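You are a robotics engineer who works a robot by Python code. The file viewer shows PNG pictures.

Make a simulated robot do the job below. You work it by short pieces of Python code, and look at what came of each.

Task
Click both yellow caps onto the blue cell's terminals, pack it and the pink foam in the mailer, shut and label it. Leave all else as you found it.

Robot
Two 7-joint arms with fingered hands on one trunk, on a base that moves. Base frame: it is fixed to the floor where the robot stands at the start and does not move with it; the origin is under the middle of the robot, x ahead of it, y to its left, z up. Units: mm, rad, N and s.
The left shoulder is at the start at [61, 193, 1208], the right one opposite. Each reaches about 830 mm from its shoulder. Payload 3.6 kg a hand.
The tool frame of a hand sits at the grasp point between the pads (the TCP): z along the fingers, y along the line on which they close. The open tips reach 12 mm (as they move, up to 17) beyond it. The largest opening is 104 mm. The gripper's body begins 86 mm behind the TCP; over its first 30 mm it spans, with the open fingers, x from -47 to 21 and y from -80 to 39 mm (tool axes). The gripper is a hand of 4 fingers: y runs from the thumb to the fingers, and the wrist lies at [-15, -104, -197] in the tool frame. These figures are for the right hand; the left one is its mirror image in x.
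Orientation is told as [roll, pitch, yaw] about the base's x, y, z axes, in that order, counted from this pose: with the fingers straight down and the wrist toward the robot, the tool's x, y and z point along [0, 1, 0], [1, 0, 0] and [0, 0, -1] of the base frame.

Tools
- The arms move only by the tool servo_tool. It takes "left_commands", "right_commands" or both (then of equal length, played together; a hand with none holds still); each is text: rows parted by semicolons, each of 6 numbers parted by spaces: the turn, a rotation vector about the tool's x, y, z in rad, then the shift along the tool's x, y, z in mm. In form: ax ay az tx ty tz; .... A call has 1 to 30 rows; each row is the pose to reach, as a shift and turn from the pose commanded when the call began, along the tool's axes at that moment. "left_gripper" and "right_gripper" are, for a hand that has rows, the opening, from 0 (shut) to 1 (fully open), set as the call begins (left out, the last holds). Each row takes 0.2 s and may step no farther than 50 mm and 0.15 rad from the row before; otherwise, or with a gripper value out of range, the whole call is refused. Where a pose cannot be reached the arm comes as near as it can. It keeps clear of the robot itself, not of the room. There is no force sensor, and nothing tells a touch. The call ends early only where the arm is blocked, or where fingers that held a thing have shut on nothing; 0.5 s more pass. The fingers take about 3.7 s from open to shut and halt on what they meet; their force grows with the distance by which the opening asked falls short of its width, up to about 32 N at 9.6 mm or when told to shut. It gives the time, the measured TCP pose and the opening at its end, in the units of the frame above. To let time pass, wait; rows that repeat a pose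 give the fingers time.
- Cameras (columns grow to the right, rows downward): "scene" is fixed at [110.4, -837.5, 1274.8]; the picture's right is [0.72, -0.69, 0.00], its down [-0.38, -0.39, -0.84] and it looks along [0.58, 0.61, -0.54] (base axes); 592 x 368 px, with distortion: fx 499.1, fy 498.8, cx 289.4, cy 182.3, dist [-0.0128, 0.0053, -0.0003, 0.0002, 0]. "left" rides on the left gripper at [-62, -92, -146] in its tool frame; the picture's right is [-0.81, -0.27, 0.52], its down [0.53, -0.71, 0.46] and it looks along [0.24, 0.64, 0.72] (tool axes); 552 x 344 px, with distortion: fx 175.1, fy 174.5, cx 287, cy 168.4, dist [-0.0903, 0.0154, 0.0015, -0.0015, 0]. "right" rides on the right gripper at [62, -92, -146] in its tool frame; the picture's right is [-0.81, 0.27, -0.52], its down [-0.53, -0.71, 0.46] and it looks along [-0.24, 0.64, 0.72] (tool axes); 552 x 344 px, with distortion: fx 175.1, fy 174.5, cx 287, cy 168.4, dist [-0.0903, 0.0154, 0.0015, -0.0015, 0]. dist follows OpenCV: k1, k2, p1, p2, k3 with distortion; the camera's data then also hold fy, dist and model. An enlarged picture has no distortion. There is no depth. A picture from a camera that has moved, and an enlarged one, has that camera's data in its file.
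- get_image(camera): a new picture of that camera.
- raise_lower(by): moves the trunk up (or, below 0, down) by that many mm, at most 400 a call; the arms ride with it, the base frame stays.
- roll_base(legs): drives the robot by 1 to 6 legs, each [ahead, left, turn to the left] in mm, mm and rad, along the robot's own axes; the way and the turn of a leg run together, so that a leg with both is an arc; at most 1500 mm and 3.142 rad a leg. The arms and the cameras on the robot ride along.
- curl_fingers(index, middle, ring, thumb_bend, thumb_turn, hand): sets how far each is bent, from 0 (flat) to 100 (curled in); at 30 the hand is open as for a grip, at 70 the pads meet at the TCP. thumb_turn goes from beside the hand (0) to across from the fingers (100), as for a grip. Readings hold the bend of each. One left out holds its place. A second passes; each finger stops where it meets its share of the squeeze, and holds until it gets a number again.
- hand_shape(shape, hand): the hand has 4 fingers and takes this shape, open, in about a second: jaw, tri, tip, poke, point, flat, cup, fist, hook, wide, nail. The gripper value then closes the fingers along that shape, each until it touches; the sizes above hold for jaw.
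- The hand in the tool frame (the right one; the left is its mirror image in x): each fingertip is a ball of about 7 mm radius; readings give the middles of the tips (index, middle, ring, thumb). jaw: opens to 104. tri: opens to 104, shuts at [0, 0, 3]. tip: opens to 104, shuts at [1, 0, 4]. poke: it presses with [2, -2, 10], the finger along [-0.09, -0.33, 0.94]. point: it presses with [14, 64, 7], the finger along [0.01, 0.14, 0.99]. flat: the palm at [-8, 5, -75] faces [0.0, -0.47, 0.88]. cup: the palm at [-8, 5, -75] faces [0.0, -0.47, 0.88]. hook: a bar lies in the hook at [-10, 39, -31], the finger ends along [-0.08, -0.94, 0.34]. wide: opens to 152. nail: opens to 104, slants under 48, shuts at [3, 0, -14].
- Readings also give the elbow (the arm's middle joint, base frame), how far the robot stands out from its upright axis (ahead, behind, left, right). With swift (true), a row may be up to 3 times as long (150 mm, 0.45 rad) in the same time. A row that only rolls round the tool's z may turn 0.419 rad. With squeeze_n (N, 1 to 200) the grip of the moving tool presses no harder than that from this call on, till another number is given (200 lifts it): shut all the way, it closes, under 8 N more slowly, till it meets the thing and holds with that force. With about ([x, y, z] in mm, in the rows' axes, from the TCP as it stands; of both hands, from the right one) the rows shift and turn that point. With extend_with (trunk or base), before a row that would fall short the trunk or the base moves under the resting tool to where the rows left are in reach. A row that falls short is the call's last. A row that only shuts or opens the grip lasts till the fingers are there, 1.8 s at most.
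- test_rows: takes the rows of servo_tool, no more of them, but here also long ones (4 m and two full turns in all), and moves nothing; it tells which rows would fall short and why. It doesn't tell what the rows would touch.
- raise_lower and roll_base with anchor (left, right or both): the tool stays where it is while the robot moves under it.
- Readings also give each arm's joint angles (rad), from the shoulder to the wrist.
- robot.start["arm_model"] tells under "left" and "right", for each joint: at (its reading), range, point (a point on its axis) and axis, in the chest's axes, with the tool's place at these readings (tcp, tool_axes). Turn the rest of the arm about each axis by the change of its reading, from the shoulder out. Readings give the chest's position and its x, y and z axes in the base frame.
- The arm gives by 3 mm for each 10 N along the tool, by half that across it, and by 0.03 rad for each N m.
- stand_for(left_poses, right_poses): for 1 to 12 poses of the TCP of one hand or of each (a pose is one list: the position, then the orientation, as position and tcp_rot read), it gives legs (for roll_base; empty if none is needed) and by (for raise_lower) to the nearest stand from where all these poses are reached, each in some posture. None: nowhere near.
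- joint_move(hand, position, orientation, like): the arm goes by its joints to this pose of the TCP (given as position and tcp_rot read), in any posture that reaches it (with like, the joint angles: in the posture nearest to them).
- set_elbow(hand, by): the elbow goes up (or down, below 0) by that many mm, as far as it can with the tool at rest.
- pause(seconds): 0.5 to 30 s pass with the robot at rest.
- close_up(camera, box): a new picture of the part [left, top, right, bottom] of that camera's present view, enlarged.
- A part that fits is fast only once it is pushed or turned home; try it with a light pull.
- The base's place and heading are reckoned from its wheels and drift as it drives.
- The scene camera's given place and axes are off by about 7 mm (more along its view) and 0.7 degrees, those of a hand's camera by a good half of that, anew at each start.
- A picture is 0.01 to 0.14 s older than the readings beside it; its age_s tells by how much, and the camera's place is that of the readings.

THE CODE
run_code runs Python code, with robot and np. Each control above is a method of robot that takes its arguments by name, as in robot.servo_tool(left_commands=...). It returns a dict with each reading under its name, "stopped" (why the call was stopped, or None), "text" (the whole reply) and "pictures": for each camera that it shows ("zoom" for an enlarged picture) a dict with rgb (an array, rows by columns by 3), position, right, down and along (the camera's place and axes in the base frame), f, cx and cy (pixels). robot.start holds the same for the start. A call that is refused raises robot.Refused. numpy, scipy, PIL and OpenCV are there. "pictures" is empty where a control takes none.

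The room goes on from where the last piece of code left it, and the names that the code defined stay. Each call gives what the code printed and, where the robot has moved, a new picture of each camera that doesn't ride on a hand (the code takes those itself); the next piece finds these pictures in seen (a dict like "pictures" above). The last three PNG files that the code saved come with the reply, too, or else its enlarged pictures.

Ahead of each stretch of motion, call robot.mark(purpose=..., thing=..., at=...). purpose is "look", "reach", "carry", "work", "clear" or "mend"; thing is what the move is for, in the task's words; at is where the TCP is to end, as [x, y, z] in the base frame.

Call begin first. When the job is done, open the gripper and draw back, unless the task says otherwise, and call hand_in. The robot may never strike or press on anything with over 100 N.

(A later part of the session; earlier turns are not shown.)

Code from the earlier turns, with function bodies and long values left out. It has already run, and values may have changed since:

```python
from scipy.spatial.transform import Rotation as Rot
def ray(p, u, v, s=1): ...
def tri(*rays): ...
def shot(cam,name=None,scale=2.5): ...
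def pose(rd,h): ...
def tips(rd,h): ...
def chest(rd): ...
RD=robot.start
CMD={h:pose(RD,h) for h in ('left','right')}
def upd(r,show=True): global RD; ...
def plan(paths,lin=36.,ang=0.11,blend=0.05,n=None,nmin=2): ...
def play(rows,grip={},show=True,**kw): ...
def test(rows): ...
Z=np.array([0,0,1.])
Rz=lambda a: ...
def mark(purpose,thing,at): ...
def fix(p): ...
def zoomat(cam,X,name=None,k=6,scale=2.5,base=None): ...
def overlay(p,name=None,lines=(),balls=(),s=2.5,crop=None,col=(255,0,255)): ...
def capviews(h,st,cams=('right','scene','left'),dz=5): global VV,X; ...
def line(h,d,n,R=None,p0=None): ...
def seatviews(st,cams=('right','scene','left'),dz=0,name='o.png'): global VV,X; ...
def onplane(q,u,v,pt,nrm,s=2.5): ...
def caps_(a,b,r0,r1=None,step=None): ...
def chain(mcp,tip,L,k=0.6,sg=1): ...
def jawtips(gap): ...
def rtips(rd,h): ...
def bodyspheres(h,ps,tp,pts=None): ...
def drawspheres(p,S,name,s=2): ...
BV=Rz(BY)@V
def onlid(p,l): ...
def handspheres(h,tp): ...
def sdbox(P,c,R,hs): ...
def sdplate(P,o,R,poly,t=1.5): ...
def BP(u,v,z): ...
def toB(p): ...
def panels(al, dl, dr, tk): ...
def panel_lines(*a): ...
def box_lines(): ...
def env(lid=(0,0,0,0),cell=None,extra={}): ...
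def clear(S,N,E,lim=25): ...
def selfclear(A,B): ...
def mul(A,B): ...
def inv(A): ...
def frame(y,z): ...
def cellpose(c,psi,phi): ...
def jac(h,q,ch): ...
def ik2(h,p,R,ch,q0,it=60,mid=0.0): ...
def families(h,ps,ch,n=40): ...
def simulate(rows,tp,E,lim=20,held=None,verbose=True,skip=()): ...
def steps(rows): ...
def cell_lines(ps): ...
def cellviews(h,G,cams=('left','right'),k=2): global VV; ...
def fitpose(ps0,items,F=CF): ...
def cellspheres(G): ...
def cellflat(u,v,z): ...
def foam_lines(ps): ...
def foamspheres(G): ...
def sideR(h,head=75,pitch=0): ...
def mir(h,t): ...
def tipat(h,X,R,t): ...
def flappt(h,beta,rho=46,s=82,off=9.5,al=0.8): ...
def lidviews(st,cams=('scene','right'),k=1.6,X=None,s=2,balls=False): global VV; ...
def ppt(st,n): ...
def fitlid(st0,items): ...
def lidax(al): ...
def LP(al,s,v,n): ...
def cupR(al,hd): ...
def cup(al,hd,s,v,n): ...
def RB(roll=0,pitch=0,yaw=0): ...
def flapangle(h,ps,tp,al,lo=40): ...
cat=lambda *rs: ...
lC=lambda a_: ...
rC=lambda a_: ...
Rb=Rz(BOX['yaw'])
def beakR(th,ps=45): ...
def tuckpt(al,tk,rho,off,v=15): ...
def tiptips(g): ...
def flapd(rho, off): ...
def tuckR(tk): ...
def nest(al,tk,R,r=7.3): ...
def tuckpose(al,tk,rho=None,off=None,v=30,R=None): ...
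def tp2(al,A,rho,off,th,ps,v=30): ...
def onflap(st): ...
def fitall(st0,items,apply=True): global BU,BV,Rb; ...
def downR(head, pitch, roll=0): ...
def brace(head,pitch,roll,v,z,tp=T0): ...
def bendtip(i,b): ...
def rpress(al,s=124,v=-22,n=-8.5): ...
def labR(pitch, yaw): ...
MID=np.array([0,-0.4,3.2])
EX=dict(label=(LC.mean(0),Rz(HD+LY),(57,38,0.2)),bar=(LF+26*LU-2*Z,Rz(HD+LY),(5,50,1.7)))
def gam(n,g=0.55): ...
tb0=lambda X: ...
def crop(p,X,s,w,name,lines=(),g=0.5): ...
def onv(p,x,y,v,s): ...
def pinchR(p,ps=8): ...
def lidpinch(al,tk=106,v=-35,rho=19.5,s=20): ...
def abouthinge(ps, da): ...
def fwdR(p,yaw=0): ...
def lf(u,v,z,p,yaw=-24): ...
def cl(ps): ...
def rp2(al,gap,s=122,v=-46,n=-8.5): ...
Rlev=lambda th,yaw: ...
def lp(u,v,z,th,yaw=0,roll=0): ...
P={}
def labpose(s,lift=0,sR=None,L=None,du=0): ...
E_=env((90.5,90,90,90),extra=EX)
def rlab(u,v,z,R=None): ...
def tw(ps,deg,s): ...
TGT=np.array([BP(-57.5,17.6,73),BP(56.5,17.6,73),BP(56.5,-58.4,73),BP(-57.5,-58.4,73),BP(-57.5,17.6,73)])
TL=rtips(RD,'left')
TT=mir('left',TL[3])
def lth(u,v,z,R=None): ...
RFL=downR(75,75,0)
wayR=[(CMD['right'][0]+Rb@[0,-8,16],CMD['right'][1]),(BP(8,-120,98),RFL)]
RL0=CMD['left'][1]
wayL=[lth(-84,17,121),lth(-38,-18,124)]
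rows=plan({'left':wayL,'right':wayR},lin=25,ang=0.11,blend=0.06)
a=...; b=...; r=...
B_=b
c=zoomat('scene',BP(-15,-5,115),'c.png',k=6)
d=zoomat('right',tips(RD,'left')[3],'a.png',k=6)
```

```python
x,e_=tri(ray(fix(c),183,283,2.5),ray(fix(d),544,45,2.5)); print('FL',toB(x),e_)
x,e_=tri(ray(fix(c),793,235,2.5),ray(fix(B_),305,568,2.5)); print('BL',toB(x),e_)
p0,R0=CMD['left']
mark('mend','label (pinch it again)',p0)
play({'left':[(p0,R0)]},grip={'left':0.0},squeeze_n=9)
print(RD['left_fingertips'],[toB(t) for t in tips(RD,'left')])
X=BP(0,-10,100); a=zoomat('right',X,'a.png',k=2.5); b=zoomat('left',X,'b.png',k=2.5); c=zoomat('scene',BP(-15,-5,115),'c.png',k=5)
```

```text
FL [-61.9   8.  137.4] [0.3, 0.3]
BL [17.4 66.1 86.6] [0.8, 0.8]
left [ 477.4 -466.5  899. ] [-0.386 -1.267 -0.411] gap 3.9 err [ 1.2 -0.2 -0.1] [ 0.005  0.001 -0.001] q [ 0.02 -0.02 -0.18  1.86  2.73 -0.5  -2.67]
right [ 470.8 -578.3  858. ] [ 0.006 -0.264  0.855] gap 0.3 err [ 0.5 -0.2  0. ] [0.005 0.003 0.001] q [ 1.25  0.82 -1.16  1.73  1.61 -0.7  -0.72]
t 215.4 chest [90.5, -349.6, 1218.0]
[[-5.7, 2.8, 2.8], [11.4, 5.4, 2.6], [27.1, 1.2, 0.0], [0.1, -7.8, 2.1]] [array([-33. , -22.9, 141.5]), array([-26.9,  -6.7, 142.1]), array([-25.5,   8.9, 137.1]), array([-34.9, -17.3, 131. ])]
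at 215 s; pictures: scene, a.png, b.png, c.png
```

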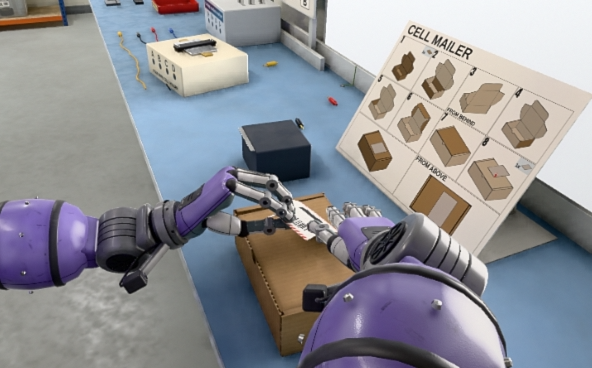

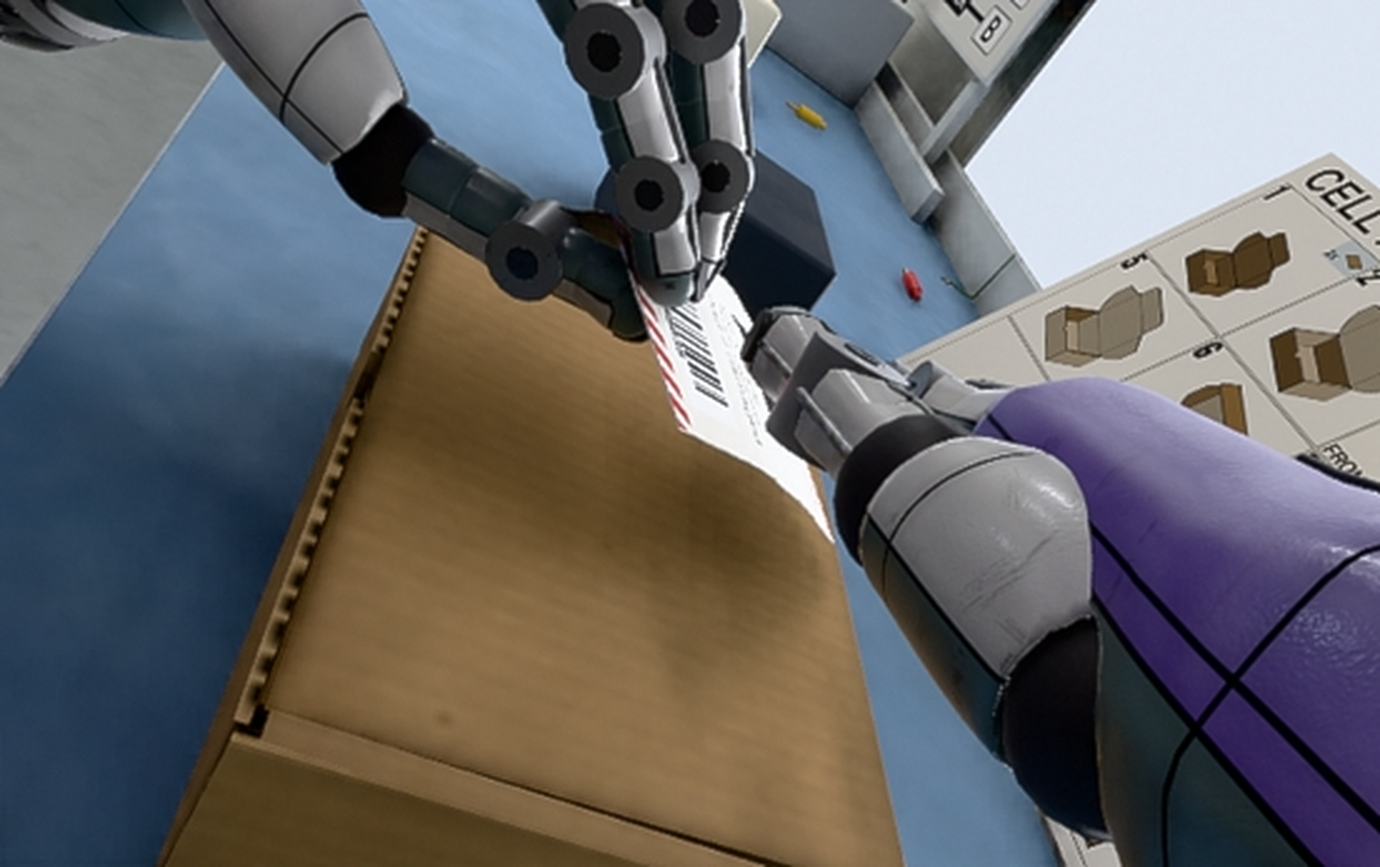

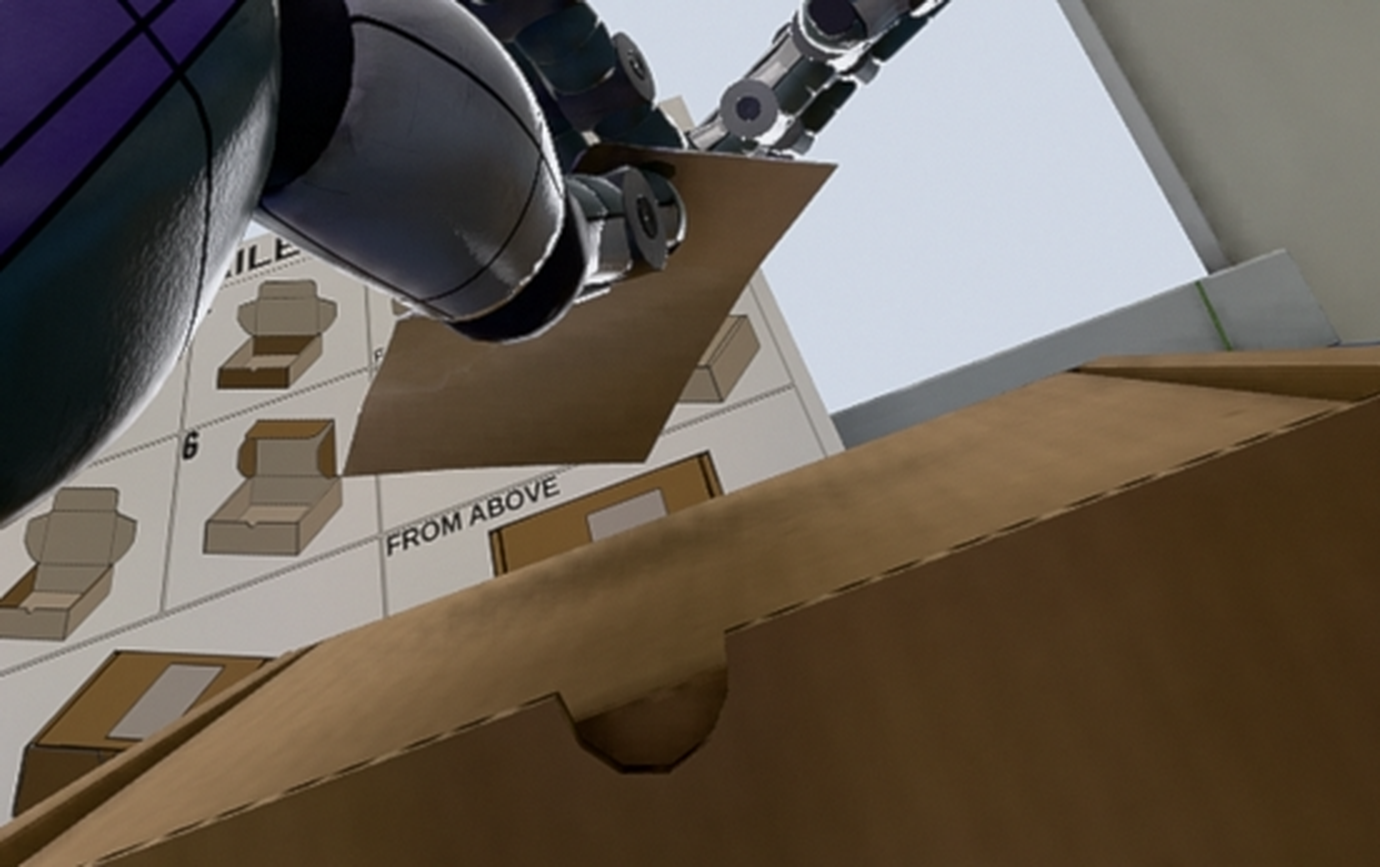

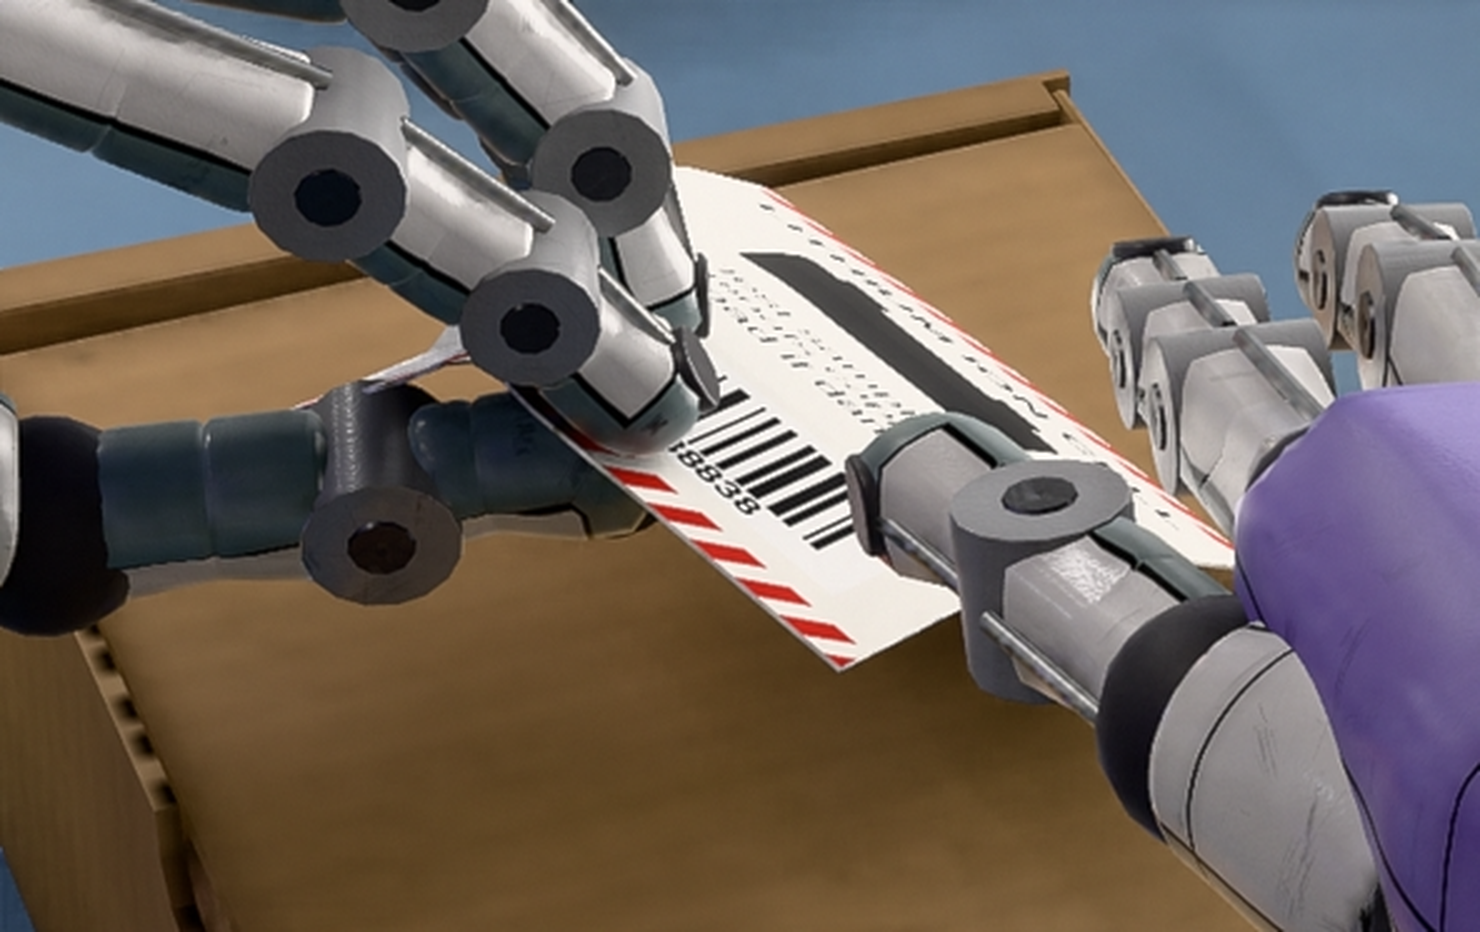

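```python
for n,rs in dict(FR=(ray(fix(a),681,431,2.5),ray(fix(b),837,164,2.5),ray(fix(c),840,671,2.5)),BR=(ray(fix(a),834,544,2.5),ray(fix(b),645,462,2.5)),BL=(ray(fix(b),341,475,2.5),ray(fix(c),773,187,2.5))).items():
    x,e_=tri(*rs); P[n]=x; print(n,toB(x),e_)
print('w',np.linalg.norm(P['BL']-P['BR']).round(1),'l',np.linalg.norm(P['FR']-P['BR']).round(1))
pL,RL=pose(RD,'left'); PIN=pL+RL@MID
far=(P['BR']+P['BL'])/2; ex=(far-PIN); ey=P['BL']-P['BR']; ey/=np.linalg.norm(ey)
offv=ex@ey; ex=ex-ey*offv; LCH=np.linalg.norm(ex); ex/=LCH; Fl=np.c_[ex,ey,np.cross(ex,ey)]
print('chord',LCH.round(1),'offv',offv.round(1),'slope',np.degrees(np.arcsin(-ex[2])).round(1),'roll',np.degrees(np.arcsin(ey[2])).round(1))
TL=rtips(RD,'left'); E_=env((92,90,90,88),extra=EX)
for s,sR in ((22,22),(18,30),(14,40),(11,55)):
    ps=labpose(s,0,sR); print(s,sR,toB(ps[0]),clear(*bodyspheres('left',ps,TL),E_,15)[:5]); print((Rb.T@ps[1]).round(2).tolist())
```

```text
FR [-23.4 -55.6 128.2] [1.2, 1.6, 0.5]
BR [59.3  6.4 86.4] [2.1, 2.1]
BL [ 12.5  62.9 105.2] [4.2, 4.2]
w 75.7 l 111.5
chord 94.4 offv -13.1 slope 24.2 roll 14.4
22 22 [-32.4  -4.4 109.2] [(-44.6, 'table/wrist'), (-21.9, 'wallL/palm'), (-21.8, 'front/palm'), (-18.9, 'tuck/palm'), (-14.1, 'lid/palm')]
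[[0.86, 0.19, 0.48], [0.48, 0.06, -0.88], [-0.19, 0.98, -0.04]]
18 30 [-34.6  -4.4 103.2] [(-35.6, 'table/wrist'), (-18.1, 'front/palm'), (-18.1, 'wallL/palm'), (-11.5, 'tuck/palm'), (-10.9, 'lid/palm')]
[[0.82, 0.32, 0.47], [0.48, 0.06, -0.88], [-0.31, 0.94, -0.1]]
14 40 [-36.3  -4.4  97.1] [(-20.6, 'table/wrist'), (-13.3, 'front/palm'), (-13.3, 'wallL/palm'), (-7.7, 'lid/palm'), (-4.4, 'tuck/palm')]
[[0.76, 0.48, 0.44], [0.48, 0.06, -0.88], [-0.45, 0.87, -0.18]]
11 55 [-37.1  -4.4  92.5] [(-4.9, 'front/palm'), (-4.9, 'wallL/palm'), (-2.7, 'lid/ringD'), (0.1, 'lid/palm'), (1.6, 'lid/thumbP')]
[[0.61, 0.69, 0.38], [0.48, 0.06, -0.88], [-0.63, 0.72, -0.29]]
at 215 s; pictures: none, as the robot has not moved
```

```python
def lrot(yaw,pit=0,tilt=0):
    R=Rz(np.radians(yaw))@RL; lat=np.cross(Z,R[:,2]); lat/=np.linalg.norm(lat)
    return Rot.from_rotvec(np.radians(tilt)*BV).as_matrix()@Rot.from_rotvec(np.radians(pit)*lat).as_matrix()@R
ch=chest(RD)
for pit,tilt,z in ((0,0,132),(0,0,110),(4,5,108),(4,20,100),(4,35,94)):
    ps=tipat('left',BP(-38,-19,z),lrot(-35,pit,tilt),MID); q,er=ik2('left',*ps,ch,RD['left_joint angles'],it=100)
    print(pit,tilt,z,round(er,1),clear(*bodyspheres('left',ps,TL,jac('left',q,ch)[3]),E_,22)[:5])
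w=tipat('left',BP(-37,-19,133),lrot(-35),MID)
rows=plan({'left':[w]},ang=0.11); steps(rows); simulate(rows,{},E_,20); r=test(rows)
if 'every row' in r['text']:
    mark('carry','label',w[0])
    play(rows)
    X=BP(0,-20,100); a=zoomat('right',X,'a.png',k=2.5); b=zoomat('left',X,'b.png',k=2.2); c=zoomat('scene',BP(-15,-15,110),'c.png',k=5)
```

```text
0 0 132 0.0 [(20.5, 'front/cuff'), (20.5, 'wallL/cuff')]
0 0 110 0.0 [(5.6, 'front/palm'), (8.9, 'table/wrist'), (9.4, 'wallL/palm'), (9.6, 'front/cuff'), (9.6, 'wallL/cuff')]
4 5 108 0.0 [(15.7, 'front/palm'), (16.4, 'lid/thumbP'), (17.4, 'lid/thumbD'), (18.0, 'front/cuff'), (18.0, 'wallL/cuff')]
4 20 100 0.1 [(13.6, 'lid/ringD'), (13.6, 'lid/thumbP'), (14.6, 'lid/thumbD'), (15.8, 'front/thumbP'), (16.6, 'tuck/thumbP')]
4 35 94 0.0 [(3.0, 'lid/ringD'), (11.4, 'lid/thumbD'), (12.8, 'lid/middleD'), (13.1, 'lid/thumbP'), (14.9, 'front/thumbP')]
left max step 1.0 0.11
rows 7 ik 0.0 self (32.3, 'indexD', 'thumbD', 0) {'left': array([ 0.29,  0.32, -0.2 ,  1.64,  2.47, -0.86, -1.97])}
[]
every row is in reach
left fingertips at the last pose, as now bent (base frame): [[469.0, -469.0, 897.0], [486.0, -467.0, 897.0], [500.0, -460.0, 892.0], [473.0, -464.0, 886.0]]
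left [ 473.3 -462.6  894.6] [-0.394 -1.267 -1.013] gap 2.0 err [-0.4  2.   0.3] [-0.001  0.002  0.001] q [ 0.29  0.33 -0.21  1.65  2.49 -0.85 -1.98]
right [ 470.7 -578.2  857.9] [ 0.006 -0.264  0.855] gap 0.3 err [ 0.4 -0.1 -0.1] [0.005 0.003 0.001] q [ 1.25  0.82 -1.16  1.73  1.61 -0.7  -0.72]
t 217.3 chest [90.4, -349.6, 1218.0]
at 217 s; pictures: scene, a.png, b.png, c.png
```

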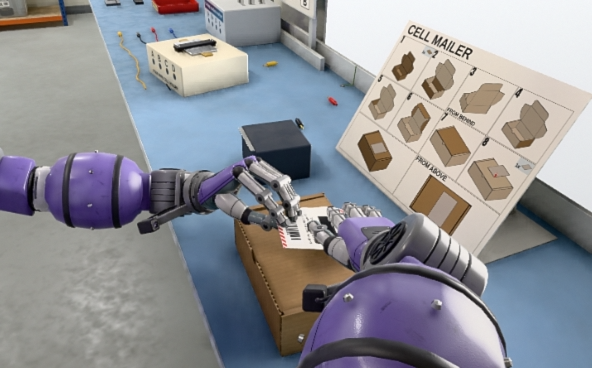

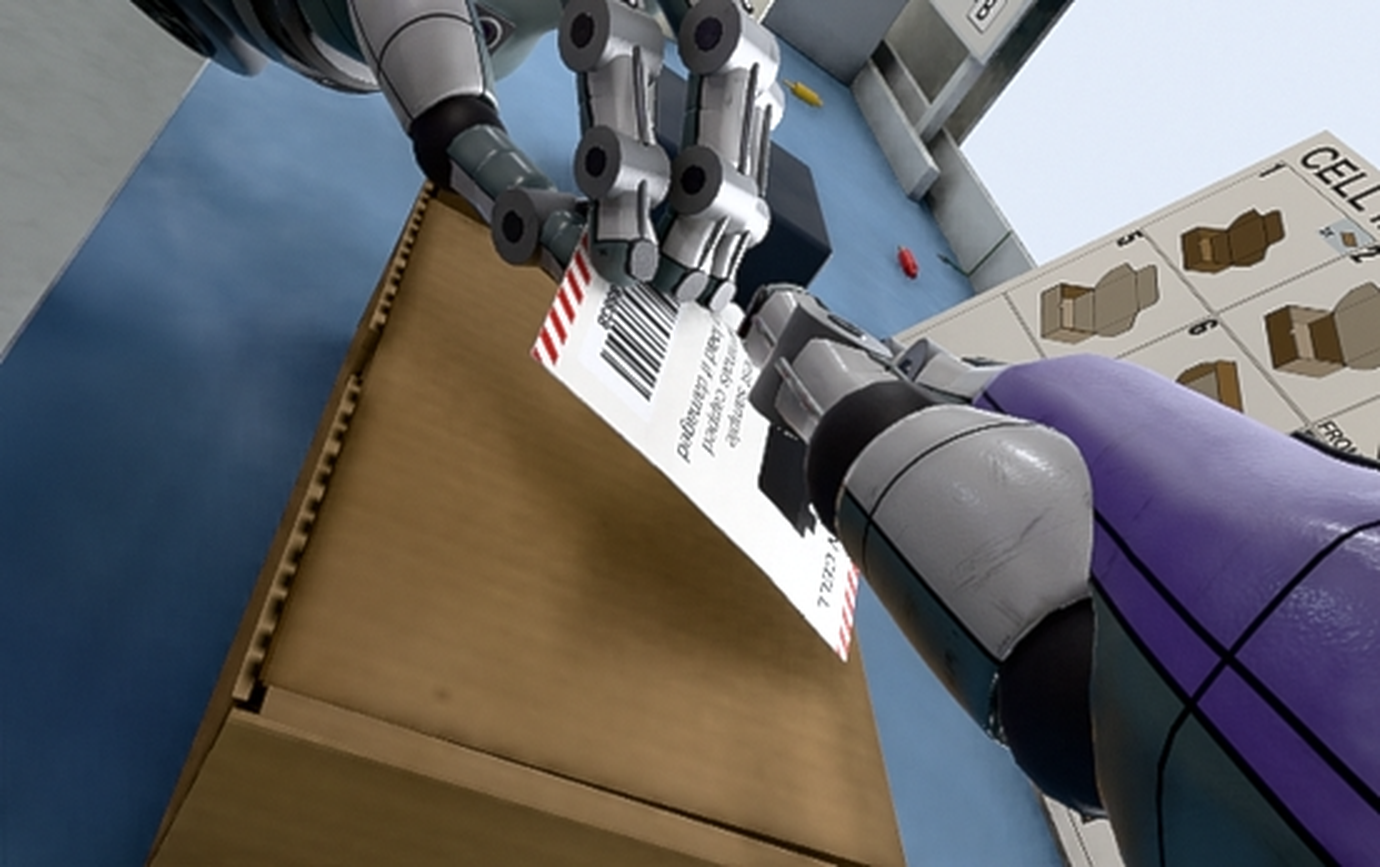

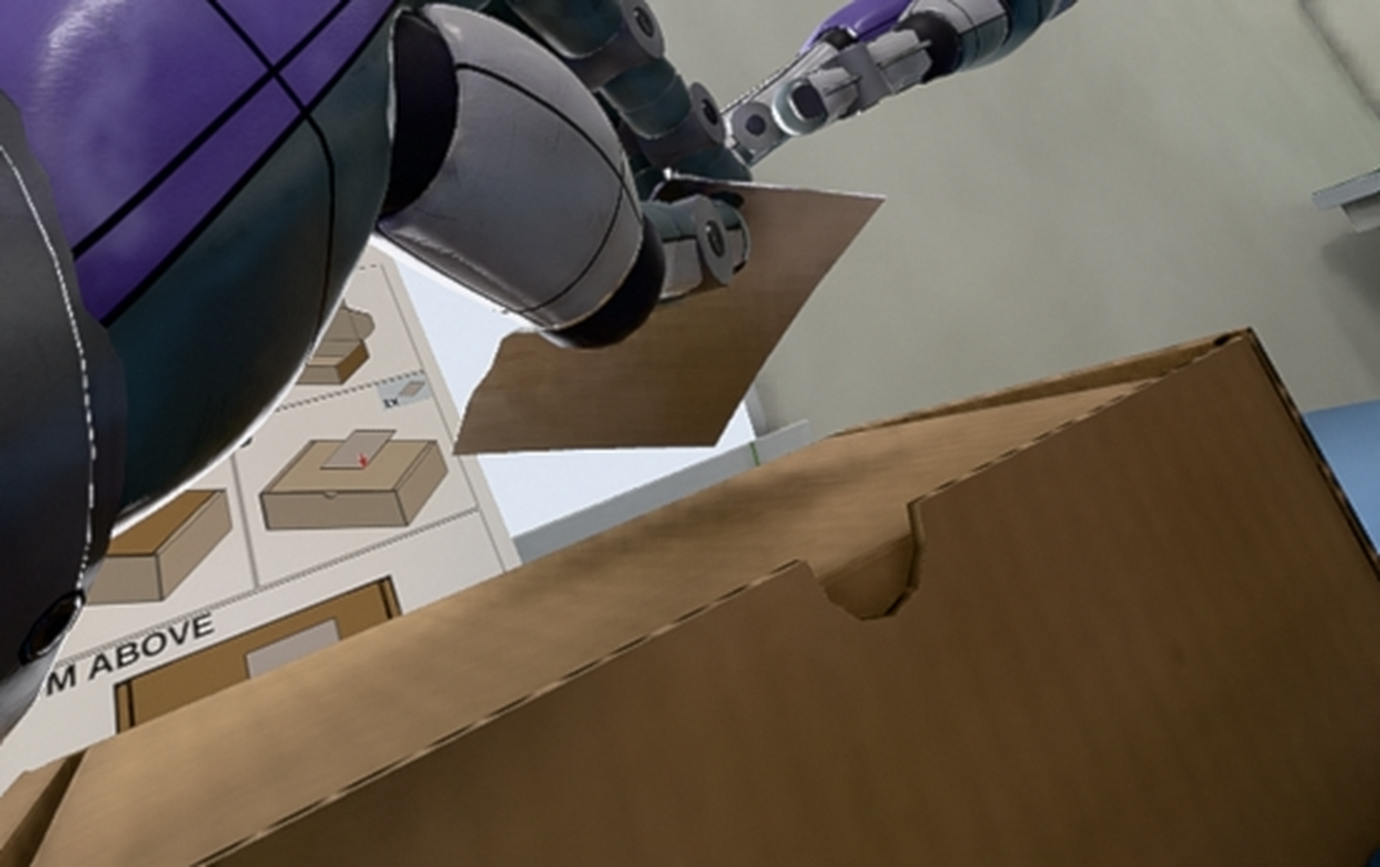

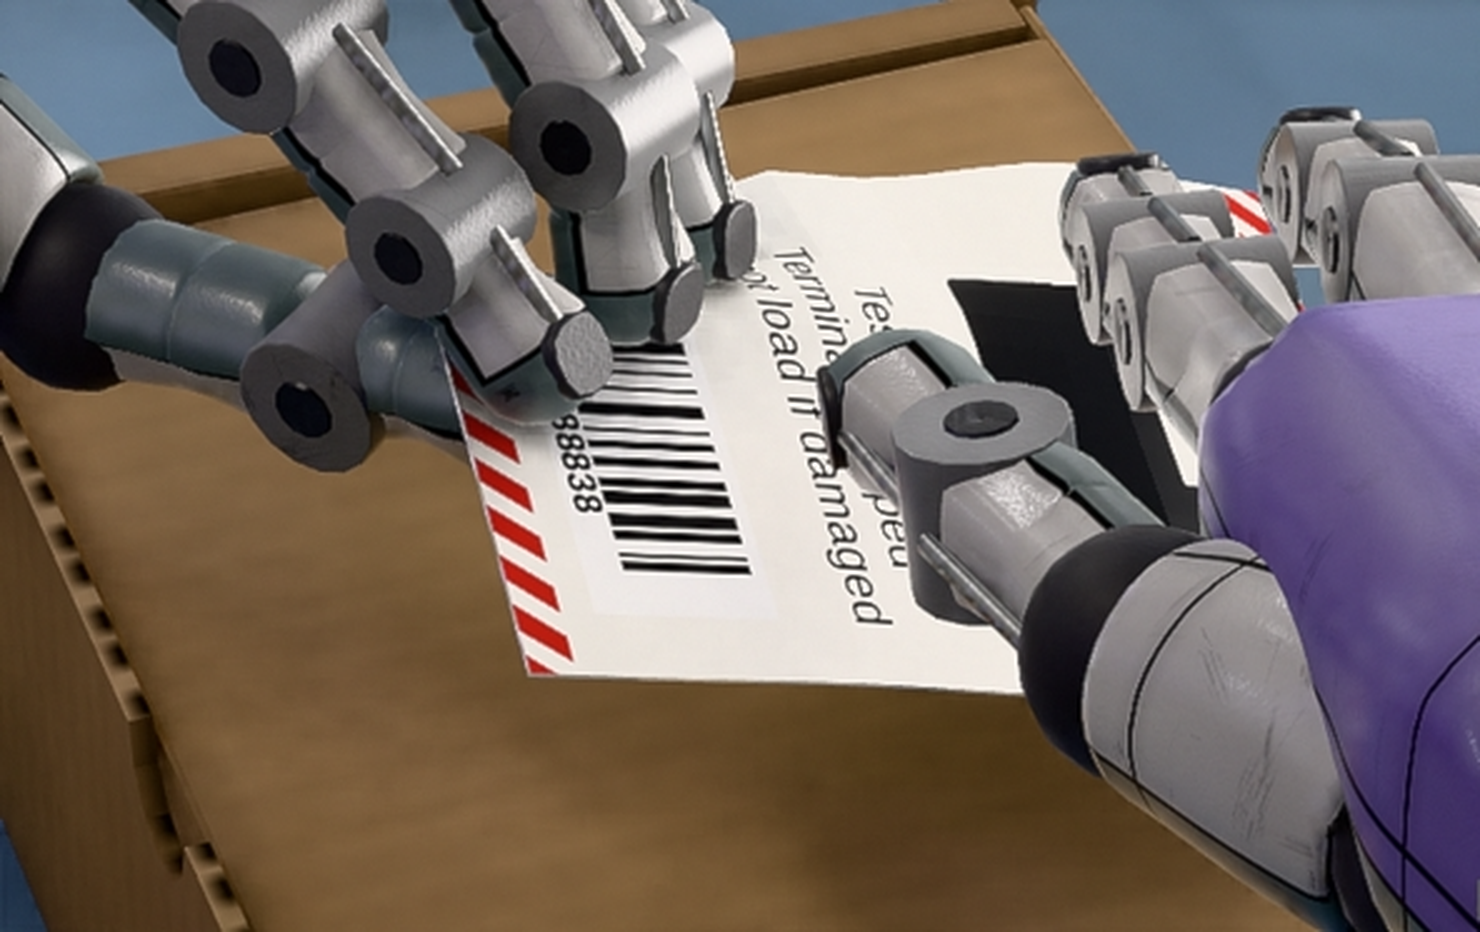

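```python
import inspect
FR=tri(ray(fix(a),531,353,2.5),ray(fix(b),885,197,2.5),ray(fix(c),528,675,2.5))
print(FR)
```

```text
(array([ 444.9, -492.5,  883.1]), [1.1, 1.8, 0.7])
at 217 s; pictures: none, as the robot has not moved
```

```python
print('FR',toB(FR[0]).round(1))
BR=tri(ray(fix(a),844,661,2.5),ray(fix(b),716,446,2.5)); print('BR',toB(BR[0]).round(1),BR[1])
BL=tri(ray(fix(b),453,454,2.5),ray(fix(c),1255,193,2.5)); print('BL',toB(BL[0]).round(1),BL[1])
print(toB(tips(RD,'left')).round(1)); print(toB(tips(RD,'right')).round(1))
a=shot('right');b=shot('left');c=shot('scene')
print(type(TGT), np.array(TGT).shape)
L_=[TGT] if np.array(TGT).ndim==2 else TGT
overlay(a,'a.png',L_);overlay(b,'b.png',L_);overlay(c,'c.png',L_)
```

```text
FR [-52.3 -54.2 123.1]
BR [ 54.6 -53.3  85. ] [1.5, 1.5]
BL [ 61.2  19.4 106.7] [0.6, 0.6]
[[-43.1 -21.2 135.9]
 [-28.7 -11.3 136.3]
 [-17.9   0.9 132.6]
 [-40.7 -15.2 126.6]]
[[ 18.9 -33.5 147.5]
 [ 44.3 -29.1 143.5]
 [ 63.6 -44.3 146.2]
 [-18.8 -69.9 158.1]]
<class 'numpy.ndarray'> (5, 3)
at 217 s; pictures: a.png, b.png, c.png
```

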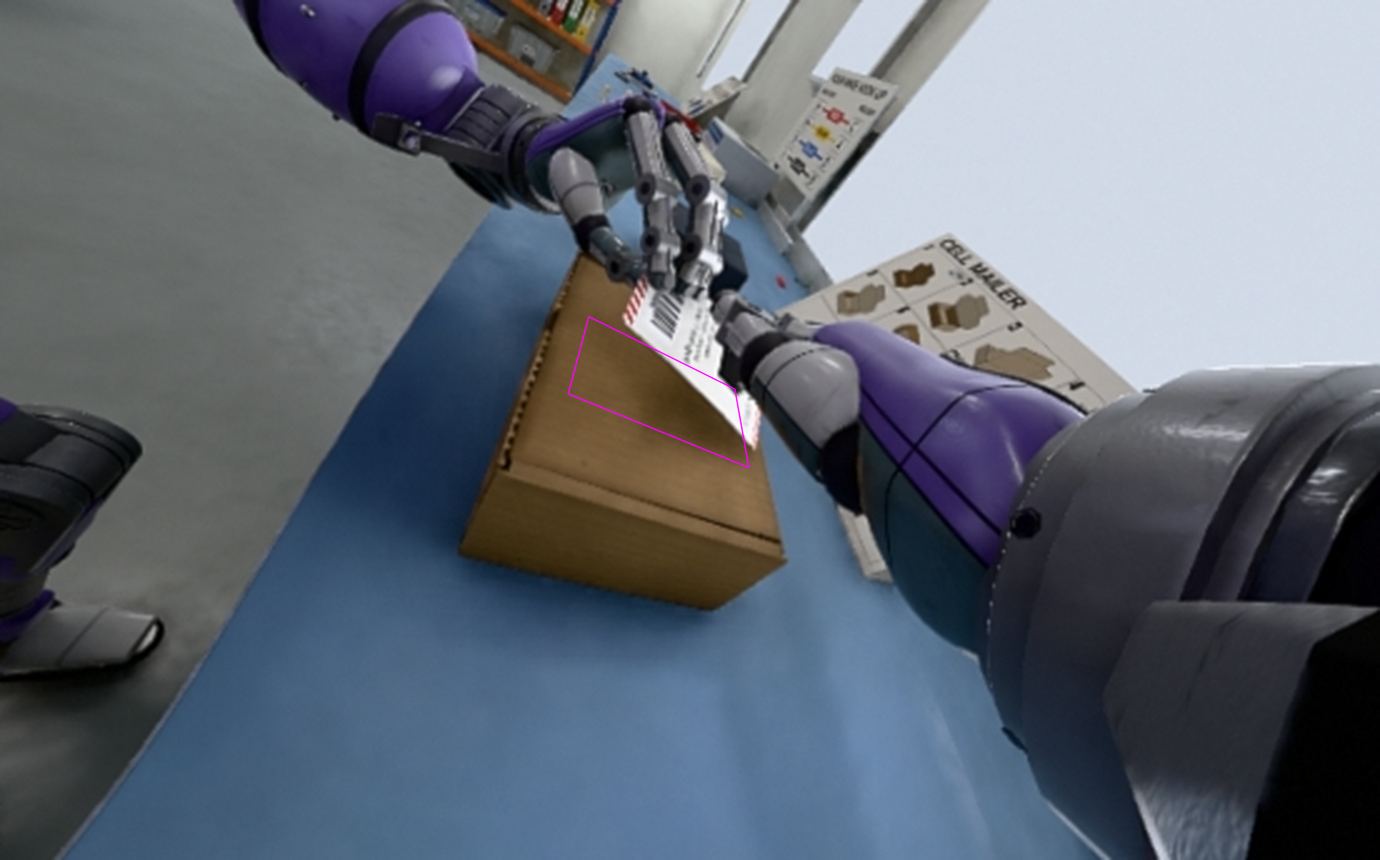

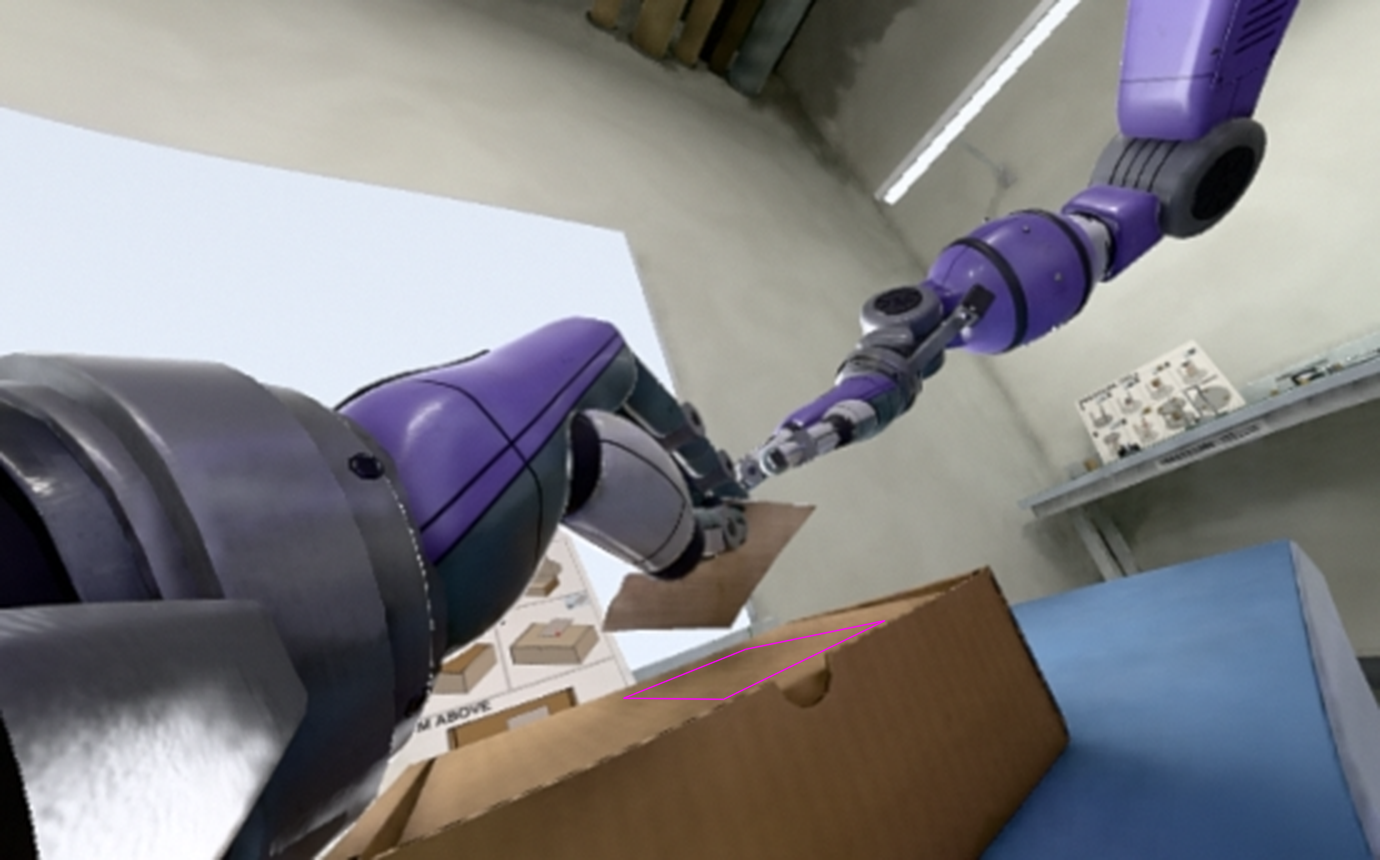

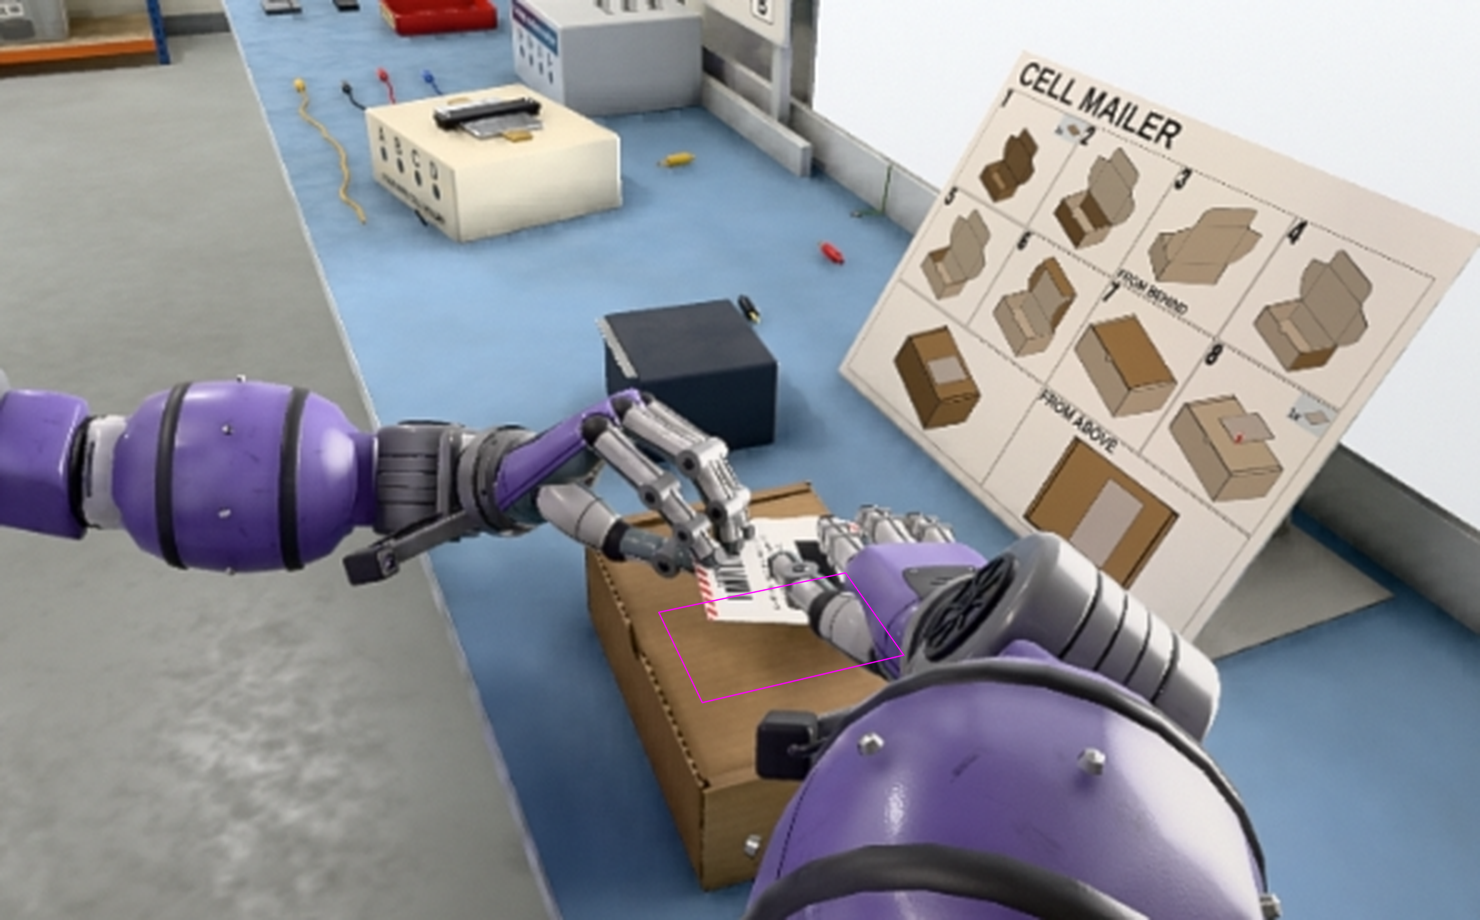

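```python
print({k:v for k,v in RD.items() if 'bend' in k or 'finger' in k or 'open' in k or 'grip' in k})
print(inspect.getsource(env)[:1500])
tr=rtips(RD,'right'); print(tr)
pl,Rl=CMD['left']
cor=np.array([FR[0],BR[0],BL[0],FR[0]+BL[0]-BR[0]]); cl=(cor-pl)@Rl
for (yaw,pit,tilt,z) in [(-33,4,10,106),(-33,2,5,108),(-33,4,20,101)]:
    ps=tipat('left',BP(-38,-22,z),lrot(yaw,pit,tilt),MID)
    print(toB(ps[0]+cl@ps[1].T).round(1).tolist())
    for hd in (90,):
        R=downR(hd,78,0); pr=tipat('right',BP(30,-16,108),R,tr[1])
        rows=plan({'left':[ps],'right':[pr]},lin=10,ang=0.06)
        simulate(rows,{},E_,20); test(rows)
        print(toB(pr[0]+tr@R.T).round(1).tolist())
```

```text
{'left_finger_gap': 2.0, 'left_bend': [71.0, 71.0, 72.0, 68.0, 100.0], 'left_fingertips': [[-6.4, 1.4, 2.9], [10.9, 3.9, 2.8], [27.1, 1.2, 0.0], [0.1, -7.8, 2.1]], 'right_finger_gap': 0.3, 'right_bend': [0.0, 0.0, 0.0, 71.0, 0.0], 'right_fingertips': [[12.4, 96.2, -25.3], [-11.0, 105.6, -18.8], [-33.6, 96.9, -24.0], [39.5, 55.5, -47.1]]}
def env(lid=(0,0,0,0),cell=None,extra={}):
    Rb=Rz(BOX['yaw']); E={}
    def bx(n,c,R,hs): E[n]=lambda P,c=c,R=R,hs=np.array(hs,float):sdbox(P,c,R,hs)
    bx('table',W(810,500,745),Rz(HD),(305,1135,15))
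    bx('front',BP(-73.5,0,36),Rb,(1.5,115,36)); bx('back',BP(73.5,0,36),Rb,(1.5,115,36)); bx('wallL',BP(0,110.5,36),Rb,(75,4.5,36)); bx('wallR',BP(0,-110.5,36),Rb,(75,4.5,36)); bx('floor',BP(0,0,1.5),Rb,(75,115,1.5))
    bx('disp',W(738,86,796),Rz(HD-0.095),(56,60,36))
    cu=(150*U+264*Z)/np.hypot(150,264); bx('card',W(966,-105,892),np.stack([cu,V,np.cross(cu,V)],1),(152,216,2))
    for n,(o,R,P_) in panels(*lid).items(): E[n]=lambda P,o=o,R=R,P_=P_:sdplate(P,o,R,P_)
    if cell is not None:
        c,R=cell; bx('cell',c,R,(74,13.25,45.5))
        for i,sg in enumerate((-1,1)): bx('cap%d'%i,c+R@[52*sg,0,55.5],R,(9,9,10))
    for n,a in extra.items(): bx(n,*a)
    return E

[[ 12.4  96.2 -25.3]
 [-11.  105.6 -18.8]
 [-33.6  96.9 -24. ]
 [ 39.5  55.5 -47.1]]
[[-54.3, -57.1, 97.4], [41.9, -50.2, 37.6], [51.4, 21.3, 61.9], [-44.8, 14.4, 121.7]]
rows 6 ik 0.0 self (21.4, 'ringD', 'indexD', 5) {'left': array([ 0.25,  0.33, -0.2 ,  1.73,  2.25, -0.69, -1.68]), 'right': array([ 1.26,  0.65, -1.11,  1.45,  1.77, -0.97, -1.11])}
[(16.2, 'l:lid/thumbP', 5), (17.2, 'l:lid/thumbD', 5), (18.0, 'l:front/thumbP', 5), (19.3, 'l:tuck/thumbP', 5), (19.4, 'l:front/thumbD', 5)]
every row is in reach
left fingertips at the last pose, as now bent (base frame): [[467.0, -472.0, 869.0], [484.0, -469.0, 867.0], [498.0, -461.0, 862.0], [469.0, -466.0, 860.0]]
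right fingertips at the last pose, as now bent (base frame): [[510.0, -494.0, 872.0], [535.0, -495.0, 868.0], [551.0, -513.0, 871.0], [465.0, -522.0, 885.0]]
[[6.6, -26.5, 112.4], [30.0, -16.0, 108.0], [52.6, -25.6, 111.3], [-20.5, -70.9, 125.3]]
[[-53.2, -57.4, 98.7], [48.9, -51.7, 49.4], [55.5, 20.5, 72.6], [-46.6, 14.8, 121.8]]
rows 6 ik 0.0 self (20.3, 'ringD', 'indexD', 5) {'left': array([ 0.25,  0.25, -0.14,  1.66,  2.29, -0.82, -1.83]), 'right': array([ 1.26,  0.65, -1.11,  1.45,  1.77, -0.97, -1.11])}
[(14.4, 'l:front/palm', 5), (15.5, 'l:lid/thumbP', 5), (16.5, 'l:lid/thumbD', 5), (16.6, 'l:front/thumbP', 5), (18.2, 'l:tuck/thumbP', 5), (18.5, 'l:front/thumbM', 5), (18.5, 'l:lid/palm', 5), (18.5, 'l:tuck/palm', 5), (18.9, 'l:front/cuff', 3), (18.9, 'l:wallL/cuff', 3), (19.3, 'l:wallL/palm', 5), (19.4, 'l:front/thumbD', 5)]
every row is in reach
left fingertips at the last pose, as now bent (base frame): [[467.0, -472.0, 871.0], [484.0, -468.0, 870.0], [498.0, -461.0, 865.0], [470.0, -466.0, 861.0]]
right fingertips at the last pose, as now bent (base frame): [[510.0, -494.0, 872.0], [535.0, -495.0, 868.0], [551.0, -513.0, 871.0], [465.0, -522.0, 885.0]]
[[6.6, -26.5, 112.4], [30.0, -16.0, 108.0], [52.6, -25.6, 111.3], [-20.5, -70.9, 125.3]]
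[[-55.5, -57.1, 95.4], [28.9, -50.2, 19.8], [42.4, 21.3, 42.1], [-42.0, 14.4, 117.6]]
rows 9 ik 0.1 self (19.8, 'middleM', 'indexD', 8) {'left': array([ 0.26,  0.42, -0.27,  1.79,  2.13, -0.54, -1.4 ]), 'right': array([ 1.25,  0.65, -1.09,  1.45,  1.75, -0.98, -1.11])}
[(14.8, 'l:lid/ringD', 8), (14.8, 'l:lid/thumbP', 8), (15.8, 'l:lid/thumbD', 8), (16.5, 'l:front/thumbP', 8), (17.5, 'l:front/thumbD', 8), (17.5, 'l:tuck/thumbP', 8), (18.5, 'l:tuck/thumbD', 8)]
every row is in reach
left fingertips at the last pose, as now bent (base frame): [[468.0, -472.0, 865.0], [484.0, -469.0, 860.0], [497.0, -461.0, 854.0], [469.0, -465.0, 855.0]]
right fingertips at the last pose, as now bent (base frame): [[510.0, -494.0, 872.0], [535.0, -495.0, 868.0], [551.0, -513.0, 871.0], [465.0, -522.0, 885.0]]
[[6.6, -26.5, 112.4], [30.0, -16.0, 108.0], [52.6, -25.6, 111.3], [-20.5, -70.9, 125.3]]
at 217 s; pictures: scene
```

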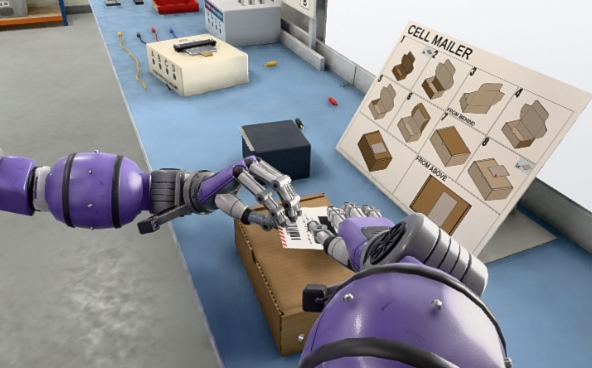

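```python
ps=tipat('left',BP(-38,-22.5,106),lrot(-33.5,2,6),MID)
RFL=downR(90,78,0); pr=tipat('right',BP(33,-16,110),RFL,tr[1])
mark('carry','label',ps[0])
r=play(plan({'left':[ps],'right':[pr]},lin=10,ang=0.06))
a=shot('right');b=shot('left');c=shot('scene')
X=BP(5,-20,85)
az=zoomat('right',X,None,3,base=a); bz=zoomat('left',X,None,3,base=b); cz=zoomat('scene',X,None,3.5,base=c)
overlay(az,'a.png',[TGT]);overlay(bz,'b.png',[TGT]);overlay(cz,'c.png',[TGT]);
print(toB(tips(RD,'left')).round(1)); print(toB(tips(RD,'right')).round(1))
```

```text
left [ 471.7 -467.   865.8] [-0.479 -1.145 -0.913] gap 1.6 err [ 0.4  0.5 -1.7] [-0.    -0.002 -0.003] q [ 0.27  0.35 -0.24  1.65  2.44 -0.75 -1.92]
right [ 484.9 -580.4  829.6] [-0.004 -0.211  1.114] gap 0.3 err [-0.  -0.3 -0.1] [-0.    -0.004 -0.004] q [ 1.29  0.66 -1.14  1.44  1.79 -0.95 -1.13]
t 218.9 chest [90.5, -349.6, 1218.0]
[[-41.1 -25.2 107.6]
 [-28.1 -15.8 106.3]
 [-19.5  -1.9  99.7]
 [-42.1 -19.8  96.7]]
[[  9.9 -26.9 114.4]
 [ 32.5 -16.4 110.5]
 [ 55.9 -26.1 113.5]
 [-17.4 -71.1 127.1]]
at 219 s; pictures: scene, a.png, b.png, c.png
```

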